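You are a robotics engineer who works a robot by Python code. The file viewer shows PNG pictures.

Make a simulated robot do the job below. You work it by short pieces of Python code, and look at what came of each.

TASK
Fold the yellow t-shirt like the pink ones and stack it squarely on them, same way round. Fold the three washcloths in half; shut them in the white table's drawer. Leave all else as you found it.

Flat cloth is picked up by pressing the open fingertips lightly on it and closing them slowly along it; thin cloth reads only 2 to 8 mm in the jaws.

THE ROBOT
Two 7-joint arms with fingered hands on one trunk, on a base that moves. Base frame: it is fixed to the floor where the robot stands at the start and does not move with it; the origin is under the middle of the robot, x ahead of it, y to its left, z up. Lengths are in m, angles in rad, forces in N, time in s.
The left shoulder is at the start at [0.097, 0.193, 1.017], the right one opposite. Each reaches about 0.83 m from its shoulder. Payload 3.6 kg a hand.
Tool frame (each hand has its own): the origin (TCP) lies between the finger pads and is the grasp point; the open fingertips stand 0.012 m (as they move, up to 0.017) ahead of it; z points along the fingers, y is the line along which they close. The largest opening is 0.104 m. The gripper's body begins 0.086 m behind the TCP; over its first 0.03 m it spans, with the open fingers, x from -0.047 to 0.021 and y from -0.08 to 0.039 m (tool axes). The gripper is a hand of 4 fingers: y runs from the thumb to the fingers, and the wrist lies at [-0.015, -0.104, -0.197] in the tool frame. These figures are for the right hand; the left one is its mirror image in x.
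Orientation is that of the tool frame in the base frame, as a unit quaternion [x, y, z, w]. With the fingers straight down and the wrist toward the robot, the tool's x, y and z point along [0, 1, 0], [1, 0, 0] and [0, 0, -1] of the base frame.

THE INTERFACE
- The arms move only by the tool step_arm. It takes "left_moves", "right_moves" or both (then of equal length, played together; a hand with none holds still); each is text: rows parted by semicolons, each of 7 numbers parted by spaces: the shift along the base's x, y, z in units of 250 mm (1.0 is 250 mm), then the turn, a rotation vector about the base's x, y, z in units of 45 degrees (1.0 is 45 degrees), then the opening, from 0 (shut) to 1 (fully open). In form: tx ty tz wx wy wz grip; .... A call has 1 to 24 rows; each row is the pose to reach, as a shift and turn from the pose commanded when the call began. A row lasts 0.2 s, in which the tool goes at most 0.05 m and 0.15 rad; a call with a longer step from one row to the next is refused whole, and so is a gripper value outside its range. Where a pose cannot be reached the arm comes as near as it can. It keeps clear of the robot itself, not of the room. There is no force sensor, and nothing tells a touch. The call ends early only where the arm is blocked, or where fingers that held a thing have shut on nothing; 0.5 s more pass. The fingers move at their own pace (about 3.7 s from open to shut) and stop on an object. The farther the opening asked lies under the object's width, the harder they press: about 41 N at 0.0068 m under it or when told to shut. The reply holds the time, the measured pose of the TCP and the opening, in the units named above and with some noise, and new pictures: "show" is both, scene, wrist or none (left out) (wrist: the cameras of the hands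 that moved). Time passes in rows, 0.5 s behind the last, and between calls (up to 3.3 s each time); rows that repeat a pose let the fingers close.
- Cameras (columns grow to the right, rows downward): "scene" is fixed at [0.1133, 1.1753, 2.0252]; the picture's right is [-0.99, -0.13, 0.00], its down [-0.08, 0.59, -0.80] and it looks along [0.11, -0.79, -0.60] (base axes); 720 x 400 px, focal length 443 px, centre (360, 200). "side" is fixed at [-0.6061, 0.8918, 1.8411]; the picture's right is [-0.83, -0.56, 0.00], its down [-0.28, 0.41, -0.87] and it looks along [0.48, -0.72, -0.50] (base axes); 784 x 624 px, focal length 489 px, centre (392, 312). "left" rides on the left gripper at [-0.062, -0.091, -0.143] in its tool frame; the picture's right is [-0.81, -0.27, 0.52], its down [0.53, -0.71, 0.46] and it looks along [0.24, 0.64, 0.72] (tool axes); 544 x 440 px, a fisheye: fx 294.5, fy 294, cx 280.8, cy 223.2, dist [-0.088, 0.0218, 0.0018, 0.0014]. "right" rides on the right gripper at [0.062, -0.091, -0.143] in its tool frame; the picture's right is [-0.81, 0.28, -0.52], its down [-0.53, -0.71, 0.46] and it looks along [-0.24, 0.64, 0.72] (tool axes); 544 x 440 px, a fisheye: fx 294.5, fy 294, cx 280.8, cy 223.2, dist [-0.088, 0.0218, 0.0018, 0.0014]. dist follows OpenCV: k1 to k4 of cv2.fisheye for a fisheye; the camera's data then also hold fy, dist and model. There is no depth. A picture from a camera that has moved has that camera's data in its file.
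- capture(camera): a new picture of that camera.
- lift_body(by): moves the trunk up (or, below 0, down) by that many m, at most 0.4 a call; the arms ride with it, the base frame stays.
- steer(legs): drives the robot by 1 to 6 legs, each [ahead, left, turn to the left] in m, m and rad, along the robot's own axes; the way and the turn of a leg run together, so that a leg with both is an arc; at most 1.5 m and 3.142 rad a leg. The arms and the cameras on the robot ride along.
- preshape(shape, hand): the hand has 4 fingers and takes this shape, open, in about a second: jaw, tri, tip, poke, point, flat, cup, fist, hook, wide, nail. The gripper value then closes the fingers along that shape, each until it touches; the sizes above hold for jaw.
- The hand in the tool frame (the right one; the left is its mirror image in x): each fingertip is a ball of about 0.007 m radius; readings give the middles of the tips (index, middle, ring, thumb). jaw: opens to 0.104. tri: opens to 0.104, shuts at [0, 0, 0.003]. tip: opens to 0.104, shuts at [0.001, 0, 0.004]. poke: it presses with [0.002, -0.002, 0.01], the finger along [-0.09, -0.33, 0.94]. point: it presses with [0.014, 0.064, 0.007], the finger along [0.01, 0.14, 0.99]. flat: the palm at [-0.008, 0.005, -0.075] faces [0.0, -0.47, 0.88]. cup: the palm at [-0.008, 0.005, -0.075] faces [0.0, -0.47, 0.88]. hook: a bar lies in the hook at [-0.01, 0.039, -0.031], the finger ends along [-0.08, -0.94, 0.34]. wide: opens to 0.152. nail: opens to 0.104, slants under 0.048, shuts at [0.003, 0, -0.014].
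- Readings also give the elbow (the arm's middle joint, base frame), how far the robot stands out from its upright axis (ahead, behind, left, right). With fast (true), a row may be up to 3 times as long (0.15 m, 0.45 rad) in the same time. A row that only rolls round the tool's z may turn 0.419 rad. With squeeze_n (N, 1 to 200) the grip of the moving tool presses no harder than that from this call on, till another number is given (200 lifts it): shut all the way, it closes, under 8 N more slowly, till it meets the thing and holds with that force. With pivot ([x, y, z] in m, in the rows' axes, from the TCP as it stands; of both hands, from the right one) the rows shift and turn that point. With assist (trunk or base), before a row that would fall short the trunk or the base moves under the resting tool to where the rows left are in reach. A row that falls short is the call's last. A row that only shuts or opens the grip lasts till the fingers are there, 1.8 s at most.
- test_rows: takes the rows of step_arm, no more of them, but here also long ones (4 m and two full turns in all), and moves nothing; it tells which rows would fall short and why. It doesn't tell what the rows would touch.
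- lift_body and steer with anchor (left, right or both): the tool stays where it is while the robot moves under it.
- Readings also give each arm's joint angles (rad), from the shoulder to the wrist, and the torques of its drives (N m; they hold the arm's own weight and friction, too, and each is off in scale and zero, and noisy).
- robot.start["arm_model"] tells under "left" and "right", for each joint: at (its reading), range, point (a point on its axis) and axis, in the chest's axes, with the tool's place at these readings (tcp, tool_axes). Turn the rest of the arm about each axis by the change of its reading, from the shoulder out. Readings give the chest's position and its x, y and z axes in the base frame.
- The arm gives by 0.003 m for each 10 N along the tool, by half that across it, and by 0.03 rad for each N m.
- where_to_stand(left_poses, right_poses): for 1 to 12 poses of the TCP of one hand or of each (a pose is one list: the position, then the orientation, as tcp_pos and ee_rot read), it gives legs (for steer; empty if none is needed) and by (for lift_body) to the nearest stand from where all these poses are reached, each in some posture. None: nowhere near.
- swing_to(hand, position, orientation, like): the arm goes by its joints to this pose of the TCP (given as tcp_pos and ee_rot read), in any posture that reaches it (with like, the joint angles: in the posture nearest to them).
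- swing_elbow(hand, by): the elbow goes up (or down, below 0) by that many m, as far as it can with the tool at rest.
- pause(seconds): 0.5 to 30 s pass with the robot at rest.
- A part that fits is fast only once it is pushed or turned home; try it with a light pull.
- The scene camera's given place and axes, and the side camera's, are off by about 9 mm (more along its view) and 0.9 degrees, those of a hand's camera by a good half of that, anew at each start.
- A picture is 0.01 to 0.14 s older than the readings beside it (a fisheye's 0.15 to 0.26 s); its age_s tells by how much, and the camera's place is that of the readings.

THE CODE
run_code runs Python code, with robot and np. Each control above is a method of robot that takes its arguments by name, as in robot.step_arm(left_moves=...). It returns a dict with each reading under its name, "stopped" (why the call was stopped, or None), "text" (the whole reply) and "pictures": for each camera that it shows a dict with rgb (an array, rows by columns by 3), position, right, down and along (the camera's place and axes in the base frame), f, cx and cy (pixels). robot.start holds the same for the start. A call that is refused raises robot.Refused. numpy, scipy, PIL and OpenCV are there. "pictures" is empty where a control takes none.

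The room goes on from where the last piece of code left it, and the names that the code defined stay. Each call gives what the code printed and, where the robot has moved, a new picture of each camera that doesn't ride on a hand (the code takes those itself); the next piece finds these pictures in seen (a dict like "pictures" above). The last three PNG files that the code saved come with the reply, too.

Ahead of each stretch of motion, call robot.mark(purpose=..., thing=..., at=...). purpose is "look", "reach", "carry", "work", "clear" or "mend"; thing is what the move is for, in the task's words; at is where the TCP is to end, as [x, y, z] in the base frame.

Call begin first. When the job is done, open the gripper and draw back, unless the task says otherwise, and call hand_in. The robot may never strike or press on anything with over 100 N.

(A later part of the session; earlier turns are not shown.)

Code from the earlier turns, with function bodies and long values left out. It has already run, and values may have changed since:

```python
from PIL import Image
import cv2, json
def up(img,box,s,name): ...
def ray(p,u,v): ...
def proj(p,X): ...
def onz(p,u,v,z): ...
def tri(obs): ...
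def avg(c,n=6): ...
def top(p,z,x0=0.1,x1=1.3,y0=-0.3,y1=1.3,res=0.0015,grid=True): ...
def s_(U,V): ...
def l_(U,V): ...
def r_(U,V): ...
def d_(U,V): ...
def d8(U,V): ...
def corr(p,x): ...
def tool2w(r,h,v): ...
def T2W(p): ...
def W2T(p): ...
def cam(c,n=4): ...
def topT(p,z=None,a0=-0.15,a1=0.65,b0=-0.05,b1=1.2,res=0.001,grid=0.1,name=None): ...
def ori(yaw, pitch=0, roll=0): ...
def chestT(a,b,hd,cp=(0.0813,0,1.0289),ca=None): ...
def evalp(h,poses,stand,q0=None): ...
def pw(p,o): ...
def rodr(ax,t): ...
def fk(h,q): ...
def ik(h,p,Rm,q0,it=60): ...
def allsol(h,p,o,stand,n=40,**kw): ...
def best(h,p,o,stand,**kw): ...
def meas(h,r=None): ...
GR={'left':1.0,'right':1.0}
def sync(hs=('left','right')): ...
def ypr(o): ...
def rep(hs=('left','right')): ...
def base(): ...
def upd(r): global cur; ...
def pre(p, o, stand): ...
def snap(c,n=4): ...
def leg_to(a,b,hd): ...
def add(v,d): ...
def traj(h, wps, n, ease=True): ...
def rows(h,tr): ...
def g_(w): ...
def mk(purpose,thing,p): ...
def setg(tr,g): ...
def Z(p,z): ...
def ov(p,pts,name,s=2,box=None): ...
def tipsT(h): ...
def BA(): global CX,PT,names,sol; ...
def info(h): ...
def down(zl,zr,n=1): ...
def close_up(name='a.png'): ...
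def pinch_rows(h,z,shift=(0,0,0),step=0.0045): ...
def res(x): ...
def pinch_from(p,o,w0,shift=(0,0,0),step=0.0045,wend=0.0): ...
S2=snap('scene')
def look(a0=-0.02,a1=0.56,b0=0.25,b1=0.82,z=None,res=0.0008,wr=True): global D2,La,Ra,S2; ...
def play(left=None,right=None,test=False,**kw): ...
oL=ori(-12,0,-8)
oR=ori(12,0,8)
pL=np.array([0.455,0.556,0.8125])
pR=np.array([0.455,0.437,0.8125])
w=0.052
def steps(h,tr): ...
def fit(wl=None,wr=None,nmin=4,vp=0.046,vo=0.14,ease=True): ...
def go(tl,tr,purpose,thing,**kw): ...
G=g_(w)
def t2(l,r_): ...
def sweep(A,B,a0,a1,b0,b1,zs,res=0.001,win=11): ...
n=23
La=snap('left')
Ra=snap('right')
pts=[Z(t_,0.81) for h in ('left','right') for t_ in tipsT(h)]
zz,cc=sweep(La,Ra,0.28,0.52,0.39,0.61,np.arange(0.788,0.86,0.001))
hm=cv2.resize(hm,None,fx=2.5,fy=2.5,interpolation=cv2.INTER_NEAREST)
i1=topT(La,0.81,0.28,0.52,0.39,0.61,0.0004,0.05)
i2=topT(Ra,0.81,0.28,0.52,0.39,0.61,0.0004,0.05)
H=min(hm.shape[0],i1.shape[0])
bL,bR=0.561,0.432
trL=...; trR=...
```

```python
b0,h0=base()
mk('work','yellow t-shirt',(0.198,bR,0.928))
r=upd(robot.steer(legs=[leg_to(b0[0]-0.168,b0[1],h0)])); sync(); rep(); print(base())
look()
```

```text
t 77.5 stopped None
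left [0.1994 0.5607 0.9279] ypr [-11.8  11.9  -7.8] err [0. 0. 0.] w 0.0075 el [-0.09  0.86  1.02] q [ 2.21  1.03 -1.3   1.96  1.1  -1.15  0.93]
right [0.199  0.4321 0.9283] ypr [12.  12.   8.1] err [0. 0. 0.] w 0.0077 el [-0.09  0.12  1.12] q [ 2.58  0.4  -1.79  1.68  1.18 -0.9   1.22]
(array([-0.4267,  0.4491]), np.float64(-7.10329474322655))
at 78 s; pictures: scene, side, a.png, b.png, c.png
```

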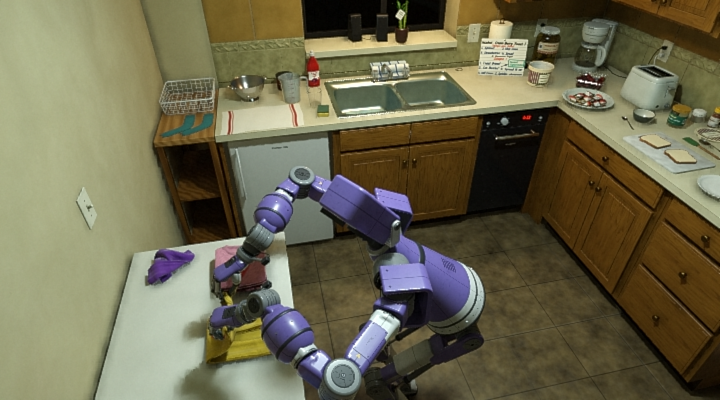

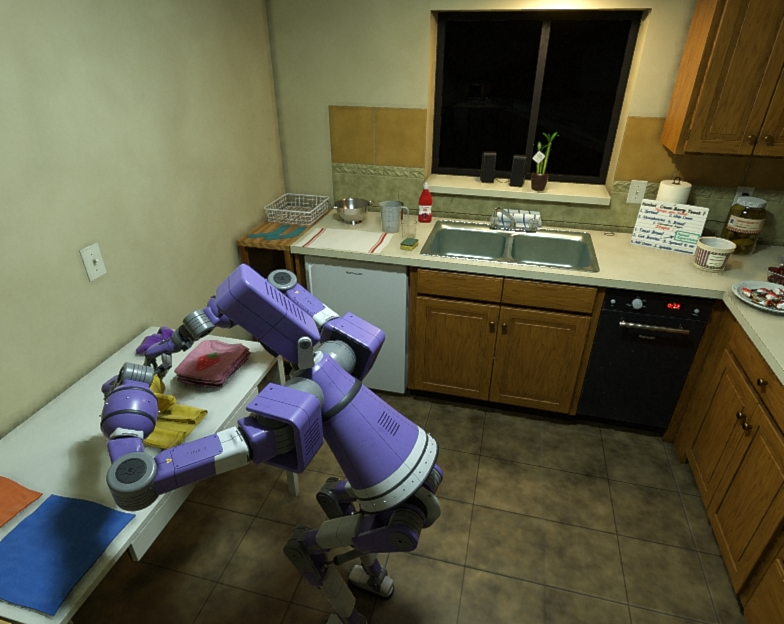

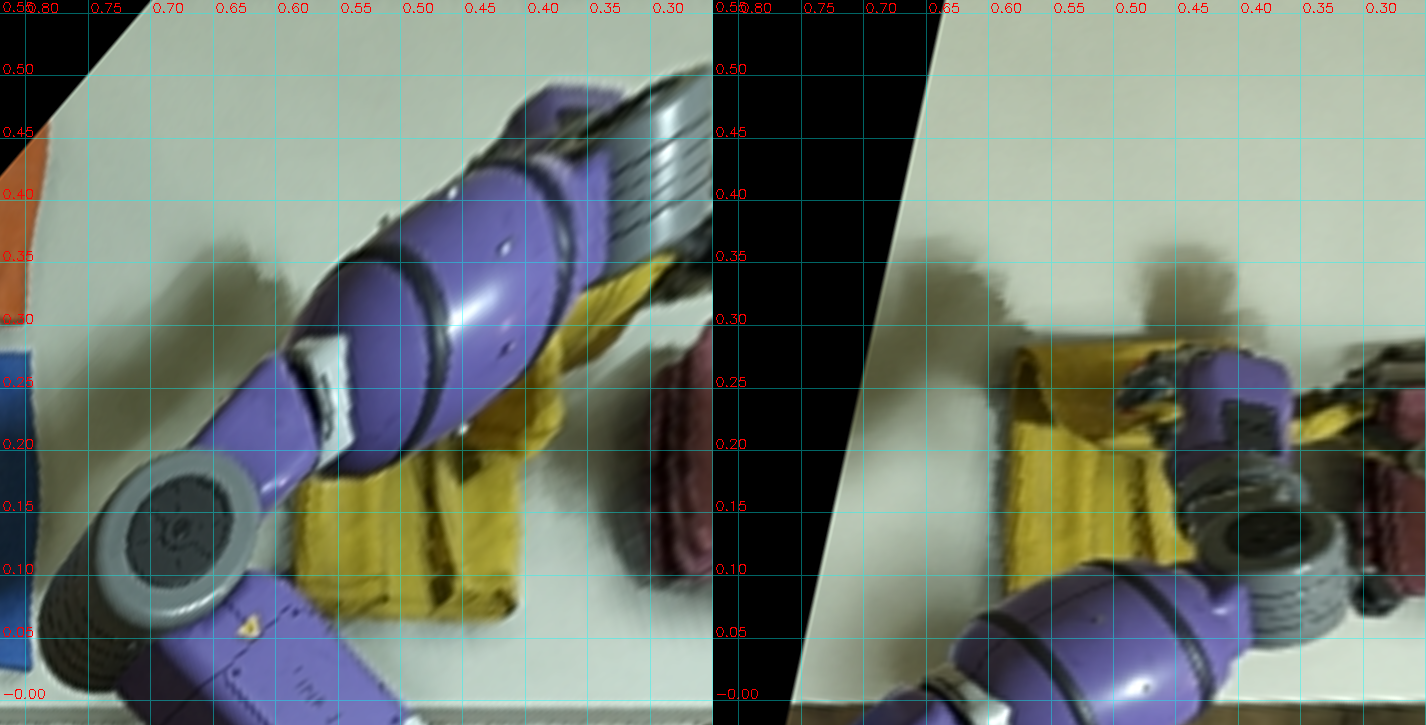

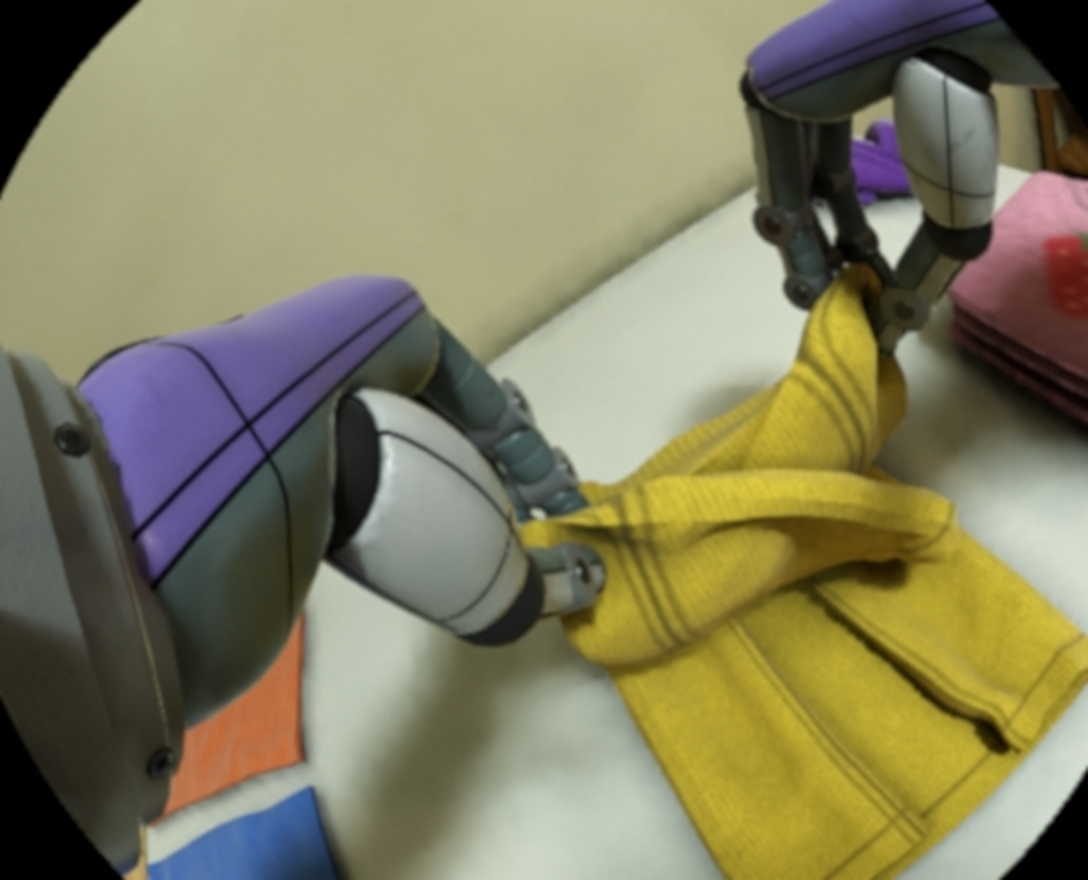

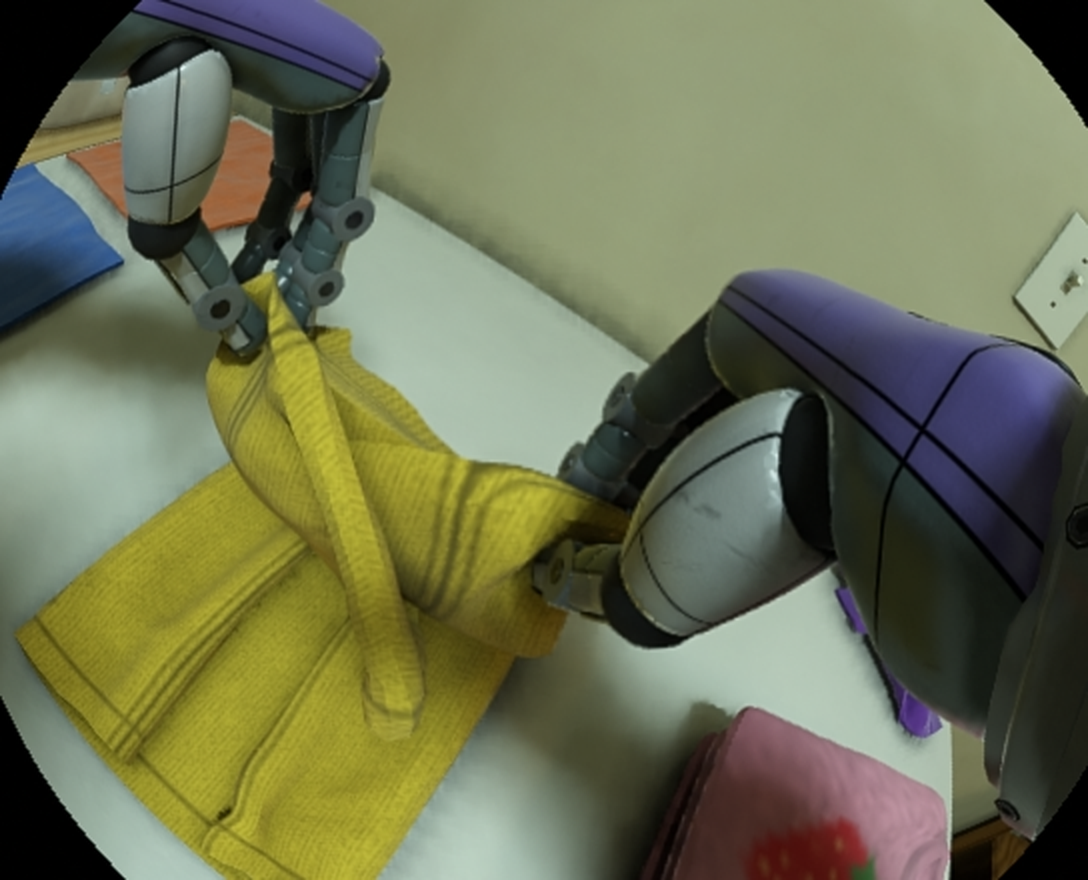

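```python
trL,trR=fit([(0.5,(0.152,bL,0.892),ori(-12,22,-8),0),(1,(0.130,bL,0.838),ori(-12,32,-8),0)],[(0.5,(0.152,bR,0.892),ori(12,22,8),0),(1,(0.130,bR,0.838),ori(12,32,8),0)],nmin=10)
go(trL,trR,'work','yellow t-shirt')
look(a1=0.36,b0=0.33,b1=0.68,res=0.0005)
```

```text
t 80.8 stopped None
left [0.1295 0.561  0.8382] ypr [-12.3  32.1  -7.8] err [-0.5  0.   0.2] w 0.0065 el [-0.17  0.91  0.97] q [ 1.79  1.29 -1.4   2.42  0.14 -0.94  1.5 ]
right [0.1307 0.4323 0.8376] ypr [11.9 32.1  8.2] err [ 0.7  0.3 -0.4] w 0.0075 el [-0.09  0.08  1.02] q [ 2.28  0.55 -1.89  2.18  0.16 -1.13  1.83]
at 81 s; pictures: scene, side, a.png, b.png, c.png
```

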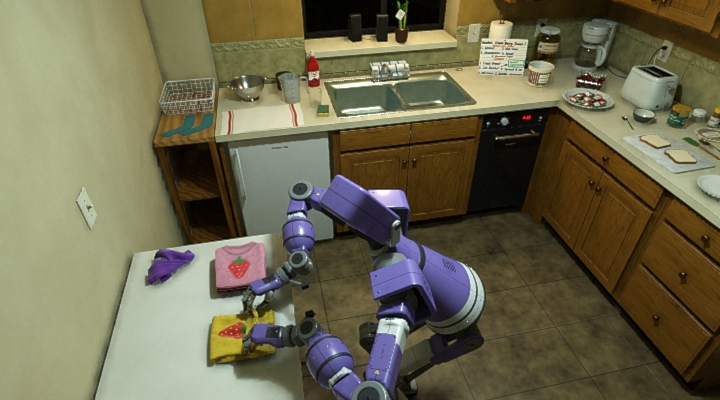

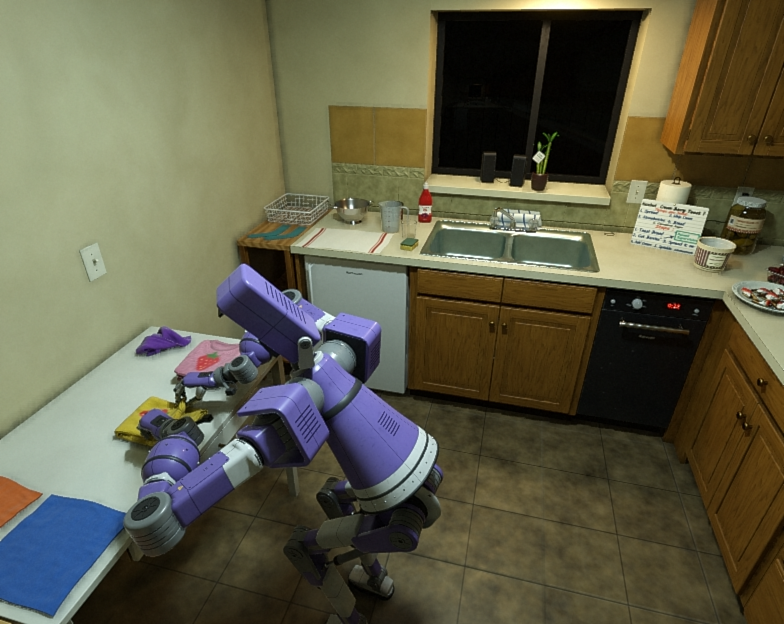

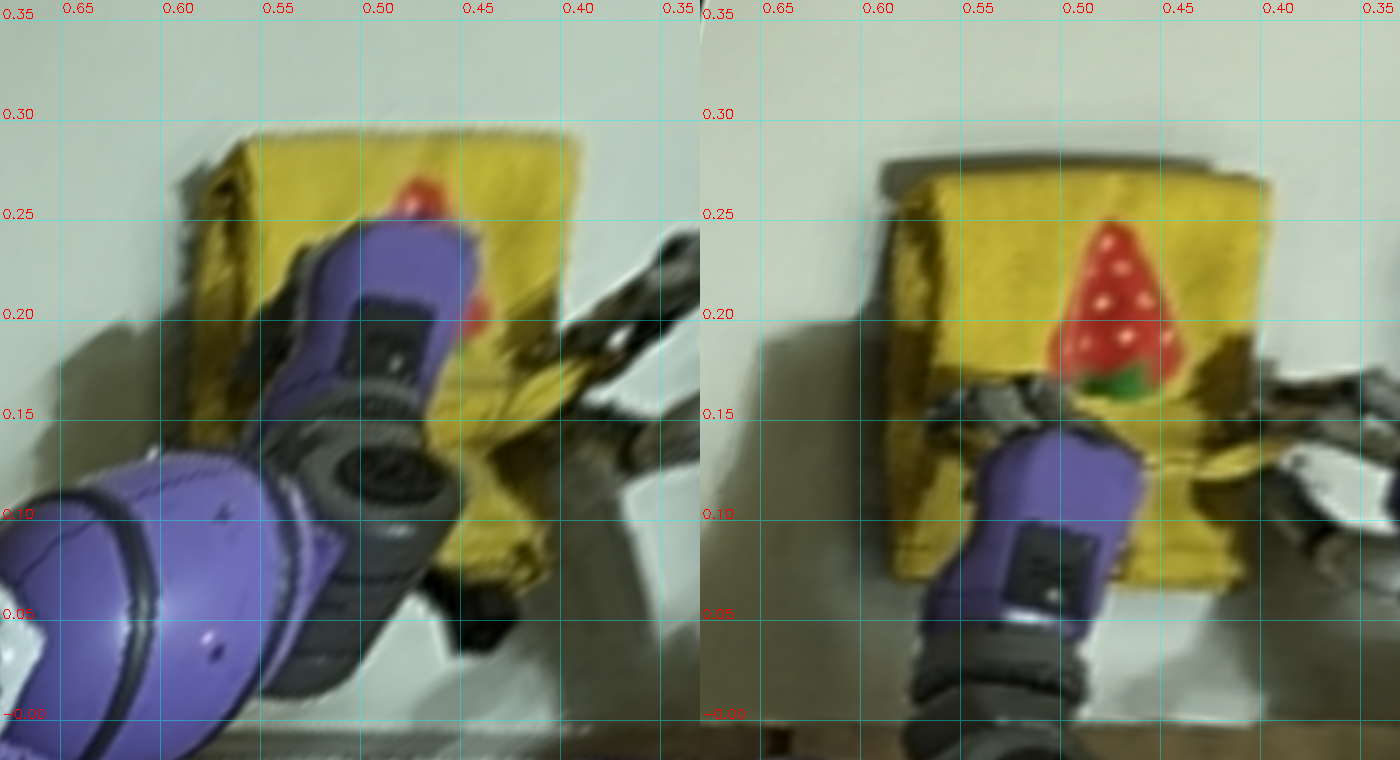

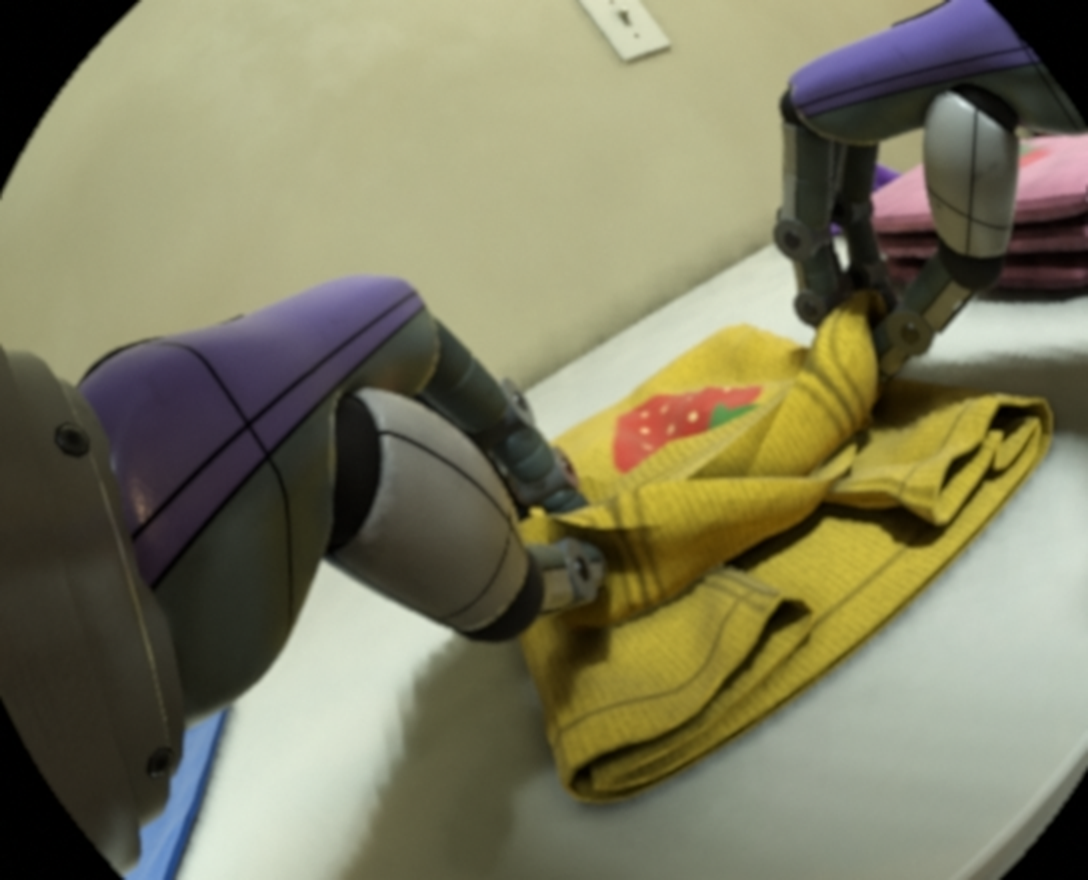

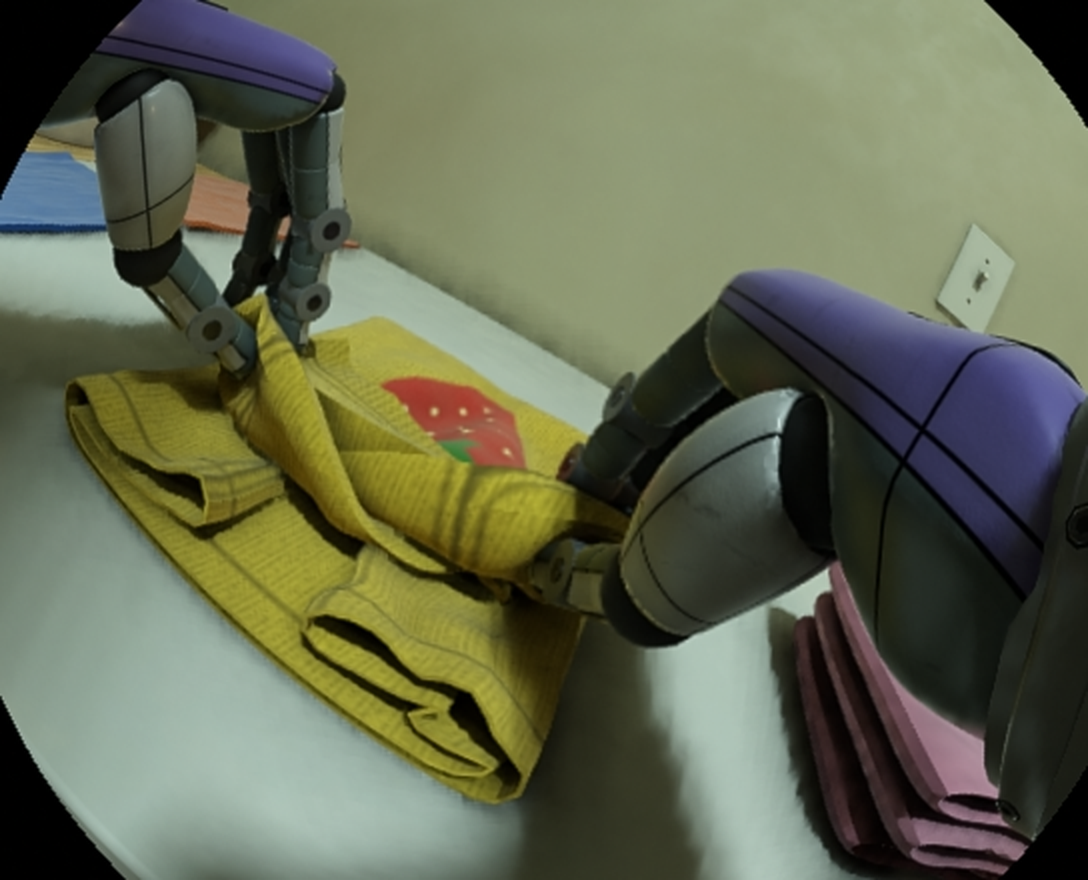

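```python
n=20
def wps(b,s): return [(0.2,(0.124,b,0.843),ori(12*s,16,8*s),g_(0.026)),(0.42,(0.112,b,0.844),ori(12*s,-10,7*s),g_(0.042)),(0.8,(0.030,b,0.841),ori(12*s,-15,6*s),g_(0.044)),(1,(0.015,b-0.01*s,0.89),ori(12*s,-10,6*s),g_(0.056))]
trL=traj('left',wps(0.558,-1),n,ease=False);trR=traj('right',wps(0.436,1),n,ease=False)
print(steps('left',trL))
go(trL,trR,'clear','yellow t-shirt')
look(a1=0.36,b0=0.33,b1=0.68,res=0.0005,z=0.825)
```

```text
(np.float64(0.017472720290050762), 0.1032080332814767)
t 85.6 stopped None
left [0.0148 0.5681 0.89  ] ypr [-12.  -10.1  -6.1] err [-0.2  0.1  0. ] w 0.0551 el [-0.13  0.89  1.03] q [ 2.26  1.17 -1.27  2.39  1.44 -1.51  1.17]
right [0.0155 0.4254 0.8894] ypr [ 12.1 -10.1   6.1] err [ 0.5 -0.6 -0.6] w 0.0549 el [-0.1   0.09  1.13] q [ 2.64  0.49 -1.72  2.12  1.47 -1.22  1.4 ]
at 86 s; pictures: scene, side, a.png, b.png, c.png
```

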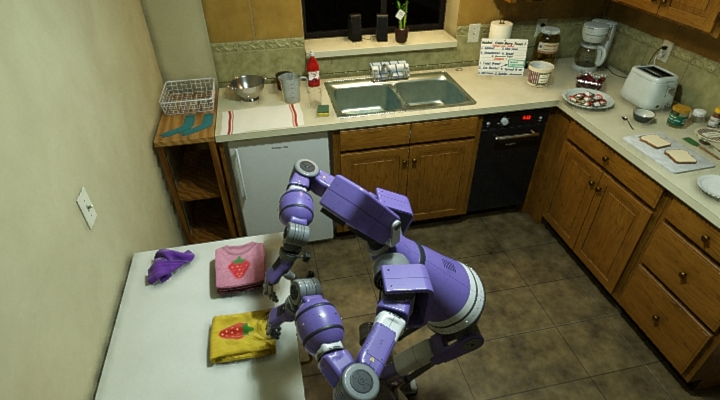

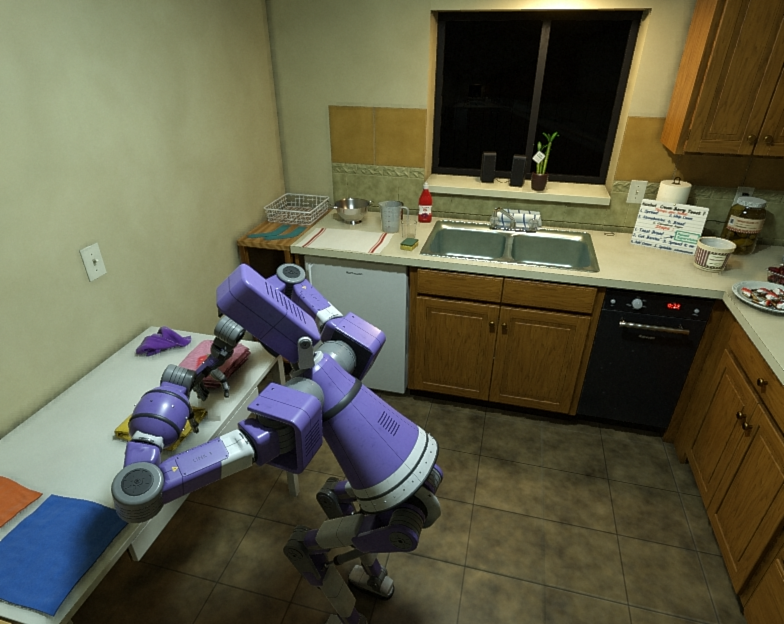

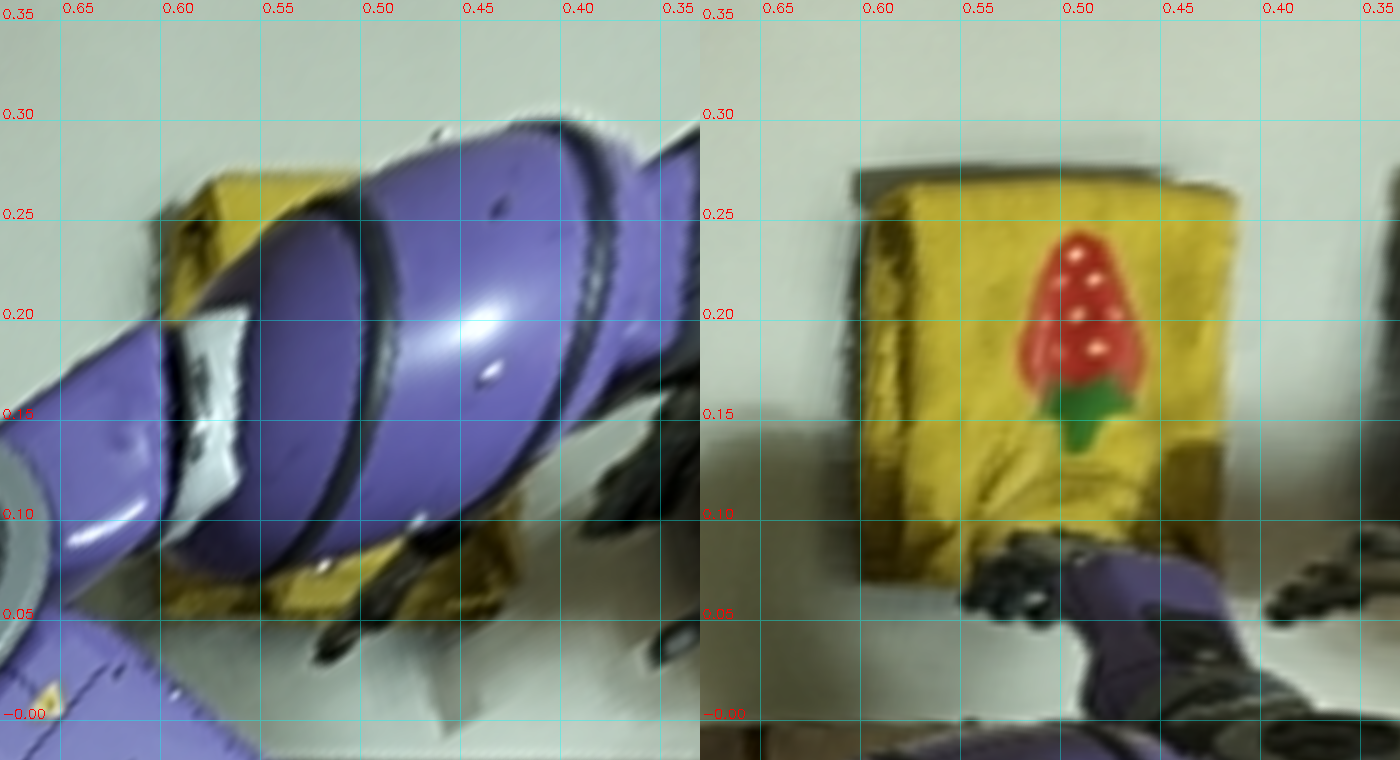

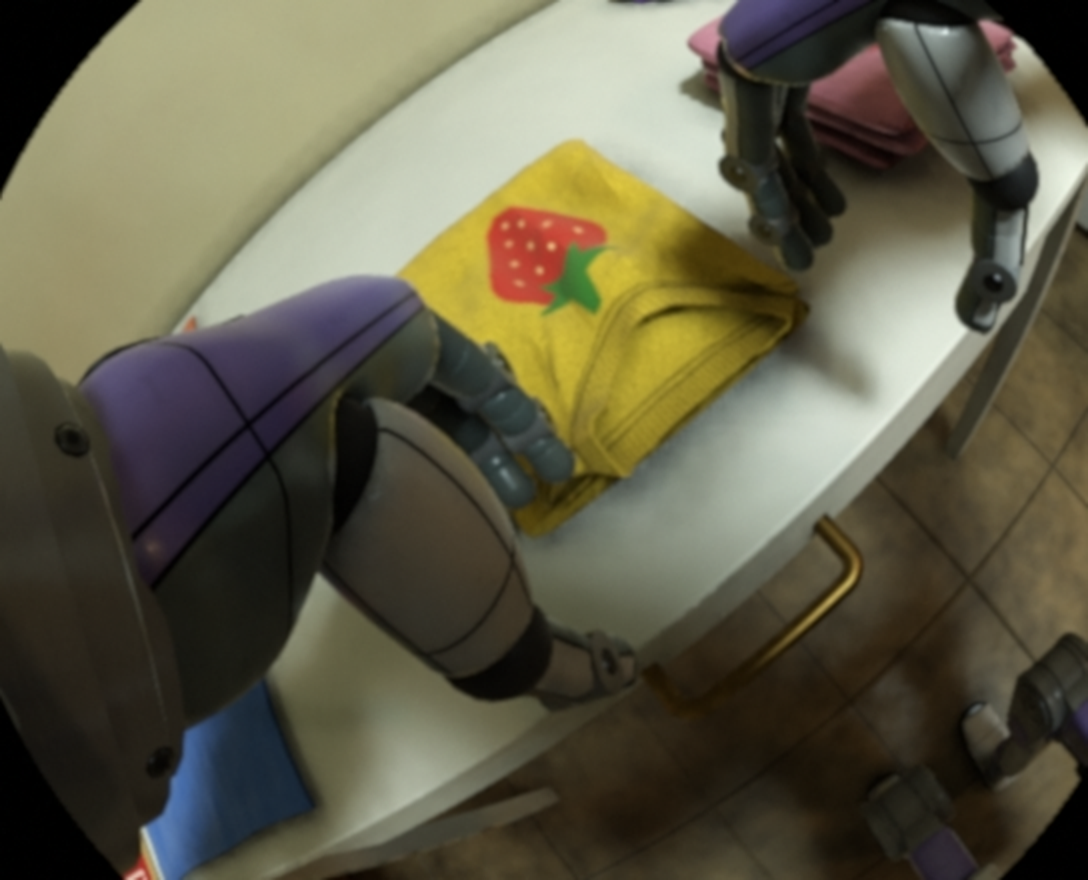

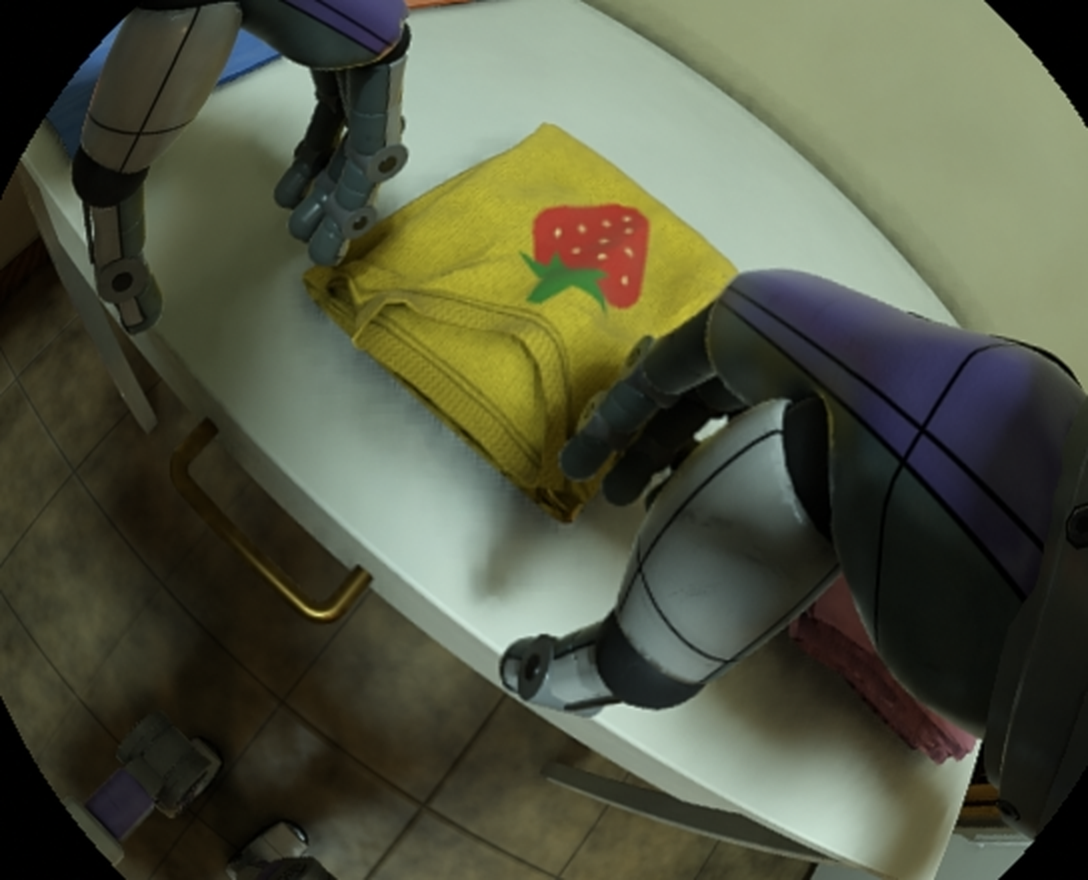

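```python
stand=(-0.34,0.39,4)
for p,o in [((0.243,0.497,0.82),ori(0,-20)),((0.17,0.47,1.04),ori(20,-10)),((0.173,0.3,1.07),ori(60,-10)),((0.173,0.095,1.04),ori(90,-10)),((0.173,0.272,0.875),ori(90,-20))]:
    print(p,*best('right',p,o,stand))
mk('reach','yellow t-shirt',(0.11,0.44,0.89))
r=upd(robot.steer(legs=[leg_to(*stand)])); sync(); rep(); print(base())
G=g_(0.058)
trL,trR=fit([(1,(0.05,0.68,0.96),ori(-45,0,0),GR['left'])],[(0.6,(0.215,0.485,0.895),ori(5,-17,2),G),(1,(0.245,0.503,0.868),ori(0,-20,0),G)],nmin=9)
go(trL,trR,'reach','yellow t-shirt')
look(a1=0.36,b0=0.33,b1=0.68,res=0.0005,z=0.825)
ov(Ra,[Z(t_,0.815) for t_ in tipsT('right')],'c.png')
```

```text
(0.243, 0.497, 0.82) 0.5 [ 2.34  0.1  -1.68  1.24  1.44 -1.42  1.23] [0.08 0.22 1.05]
(0.17, 0.47, 1.04) 0.33 [ 2.62  0.27 -1.32  1.54  1.55 -1.68  1.01] [0.05 0.17 1.14]
(0.173, 0.3, 1.07) 0.33 [ 2.58  0.71 -1.21  1.57  1.89 -1.68  0.03] [0.02 0.04 1.12]
(0.173, 0.095, 1.04) 0.17 [ 2.79  1.04 -1.64  1.31  2.21 -1.84 -1.03] [-0.06 -0.04  1.11]
(0.173, 0.272, 0.875) 0.56 [ 2.38  0.82 -1.53  1.77  1.86 -1.45 -0.55] [0.02 0.01 1.06]
t 87.0 stopped None
left [0.0706 0.5915 0.8895] ypr [ -1.  -10.2  -6.1] err [0. 0. 0.] w 0.0551 el [-0.13  0.88  1.03] q [ 2.26  1.17 -1.27  2.39  1.44 -1.51  1.17]
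right [0.0985 0.4518 0.8889] ypr [ 23.3 -10.2   6.1] err [0. 0. 0.] w 0.0549 el [0.04 0.1  1.13] q [ 2.64  0.49 -1.72  2.12  1.48 -1.21  1.4 ]
(array([-0.3399,  0.3883]), np.float64(4.126678041337585))
t 89.9 stopped None
left [0.0498 0.6797 0.9604] ypr [-44.8  -0.1  -0.1] err [-0.2 -0.3  0.4] w 0.0551 el [-0.23  0.9   1.03] q [ 2.25  1.51 -1.09  2.17  1.96 -1.35 -0.11]
right [0.2444 0.5032 0.8689] ypr [  0.4 -19.8   0.1] err [-0.6  0.2  0.9] w 0.0566 el [0.07 0.24 1.1 ] q [ 2.51  0.06 -1.79  1.19  1.64 -1.38  1.18]
at 90 s; pictures: scene, side, a.png, b.png, c.png
```

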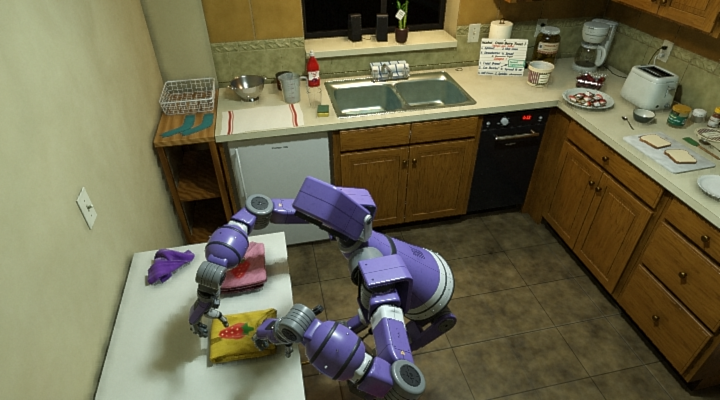

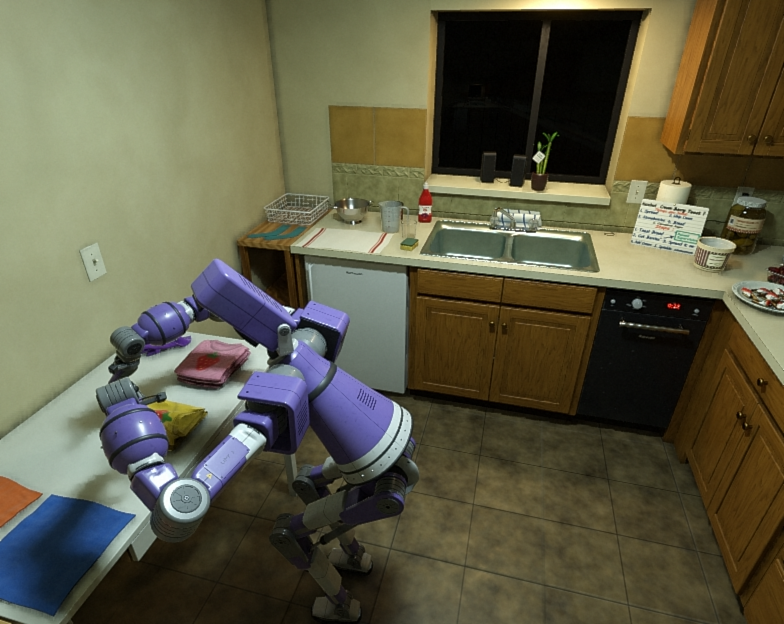

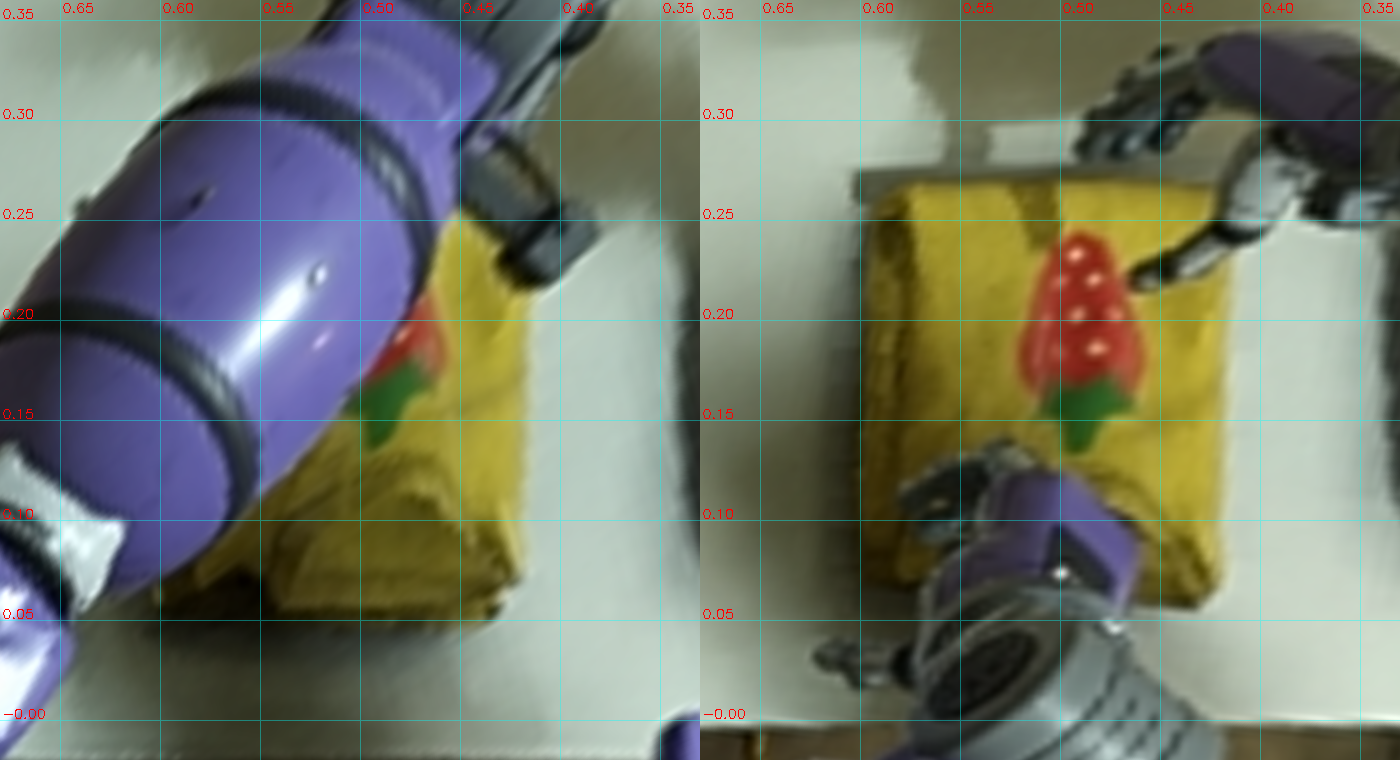

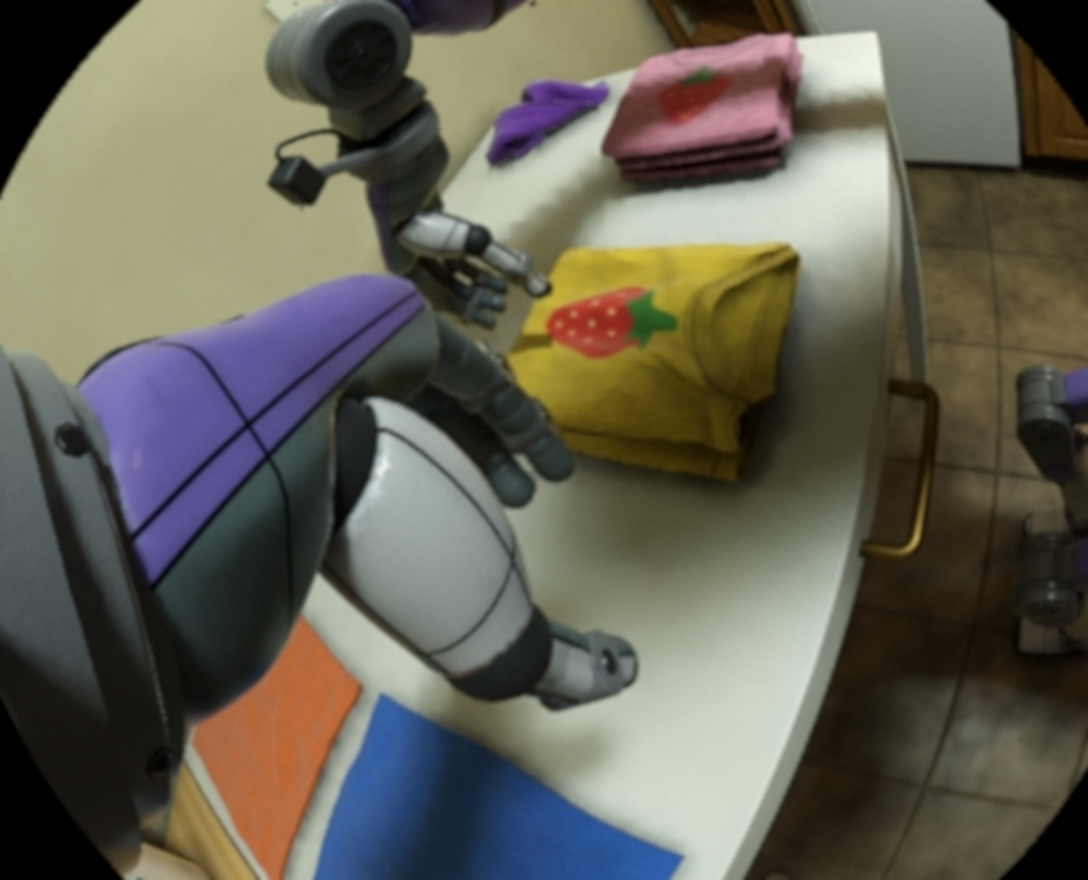

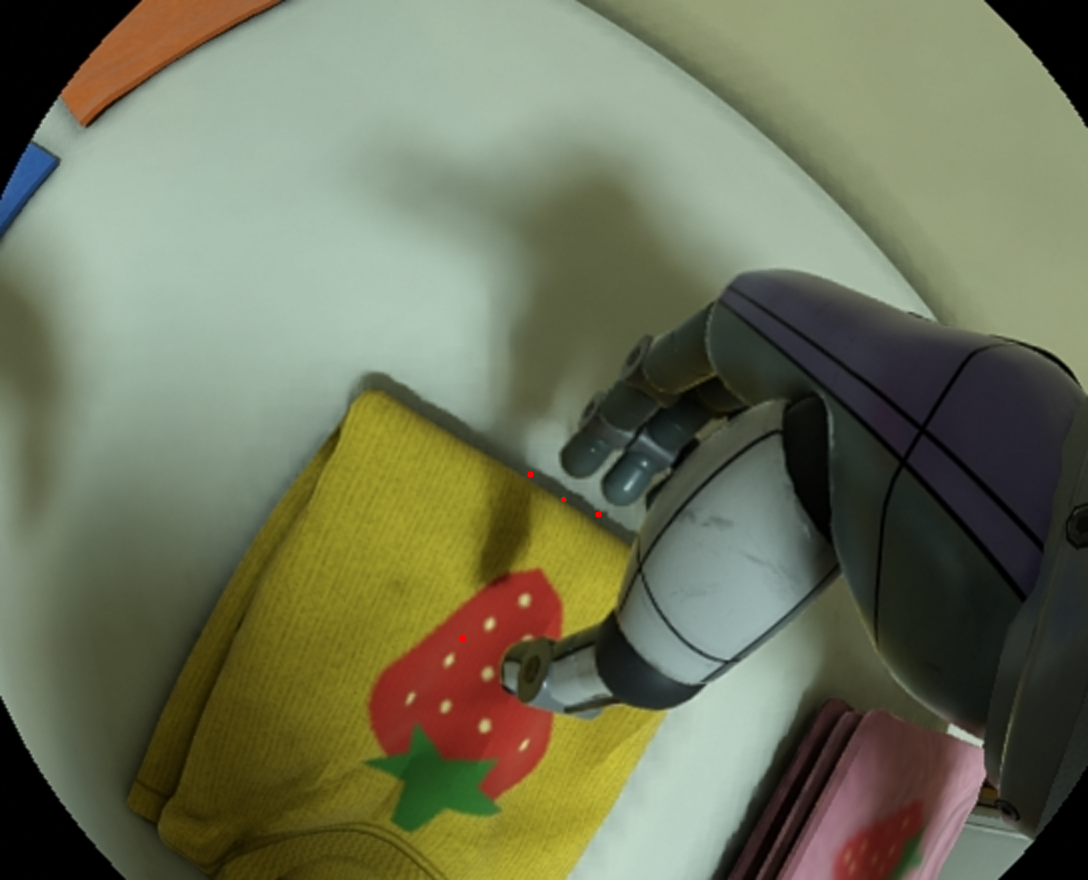

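```python
def sc(a,b,z_): return proj(S2,T2W((a,b,z_)))
for nm,(l,r_,s) in dict(tip=((547,327),(540,570),(0.244,0.491)),stem=((678,322),(408,830),(0.134,0.494))).items():
    X,e=tri([(La,l[0]/2,l[1]/2),(Ra,r_[0]/2,r_[1]/2),(S2,*sc(*s,0.825))]); print(nm,W2T(X),e)
i1=topT(Ra,0.822,0.0,0.35,0.37,0.65,0.0005,0.05);i2=topT(La,0.822,0.0,0.35,0.37,0.65,0.0005,0.05)
Image.fromarray(np.hstack([i1,i2])).save('a.png')
```

```text
tip [0.2437 0.4954 0.8306] [0.0023, 0.0021, 0.001]
stem [0.1321 0.4943 0.8304] [0.0008, 0.0041, 0.0034]
at 90 s; pictures: a.png
```

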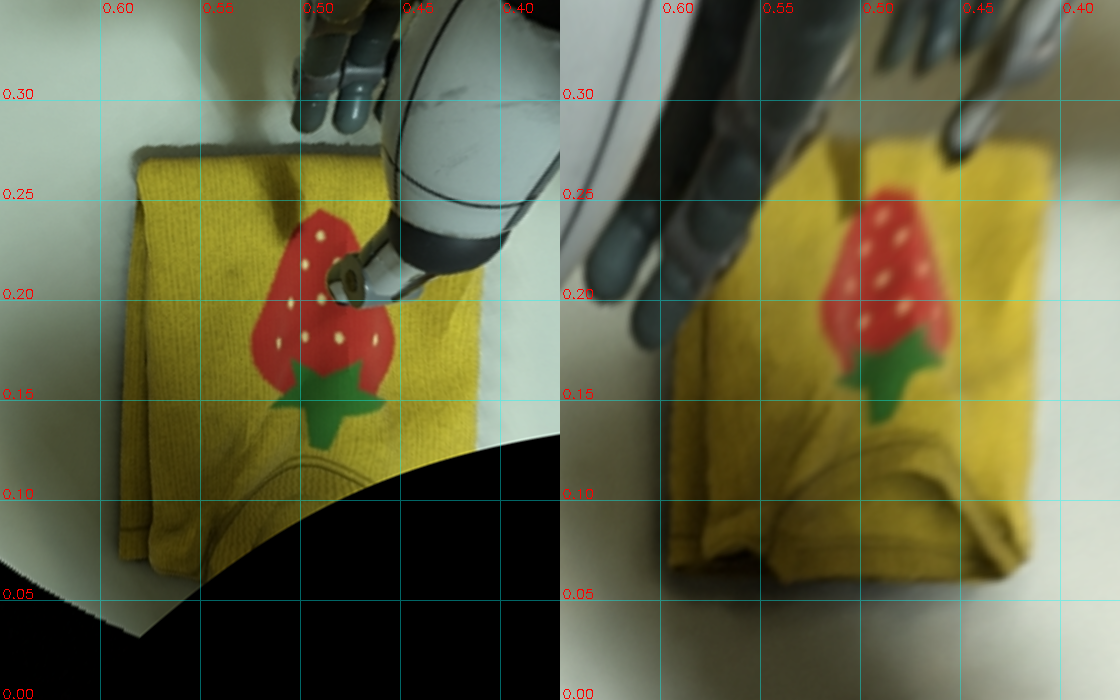

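```python
o=ori(0,-12); p=np.array([0.2465,0.504,0.8205])
trR=traj('right',[(1,p,o,G)],5)+pinch_from(p,o,0.058,(-0.019,0,-0.0045))
go(None,trR,'reach','yellow t-shirt',squeeze_n=14)
print(info('right'))
look(a1=0.36,b0=0.33,b1=0.68,res=0.0005,z=0.825)
```

```text
t 93.6 stopped None
left [0.0497 0.6797 0.9601] ypr [-44.7  -0.   -0.3] err [-0.3 -0.3  0.1] w 0.0551 el [-0.23  0.9   1.03] q [ 2.25  1.51 -1.08  2.17  1.96 -1.35 -0.11]
right [0.2263 0.5042 0.8174] ypr [ -0.2 -12.2  -0.1] err [-1.2  0.2  1.4] w 0.0129 el [0.07 0.22 1.09] q [ 2.5   0.11 -1.89  1.46  1.44 -1.25  1.47]
right z 0.8174 err [-1.2  0.2  1.4] tipz [0.0037, 0.0017, 0.0007, -0.0009] tipy [0.0122, 0.0101, 0.009, -0.004] tq [10.62, 2.6, 4.79, -1.14, -0.12, 0.02, 0.18]
at 95 s; pictures: scene, side, a.png, b.png, c.png
```

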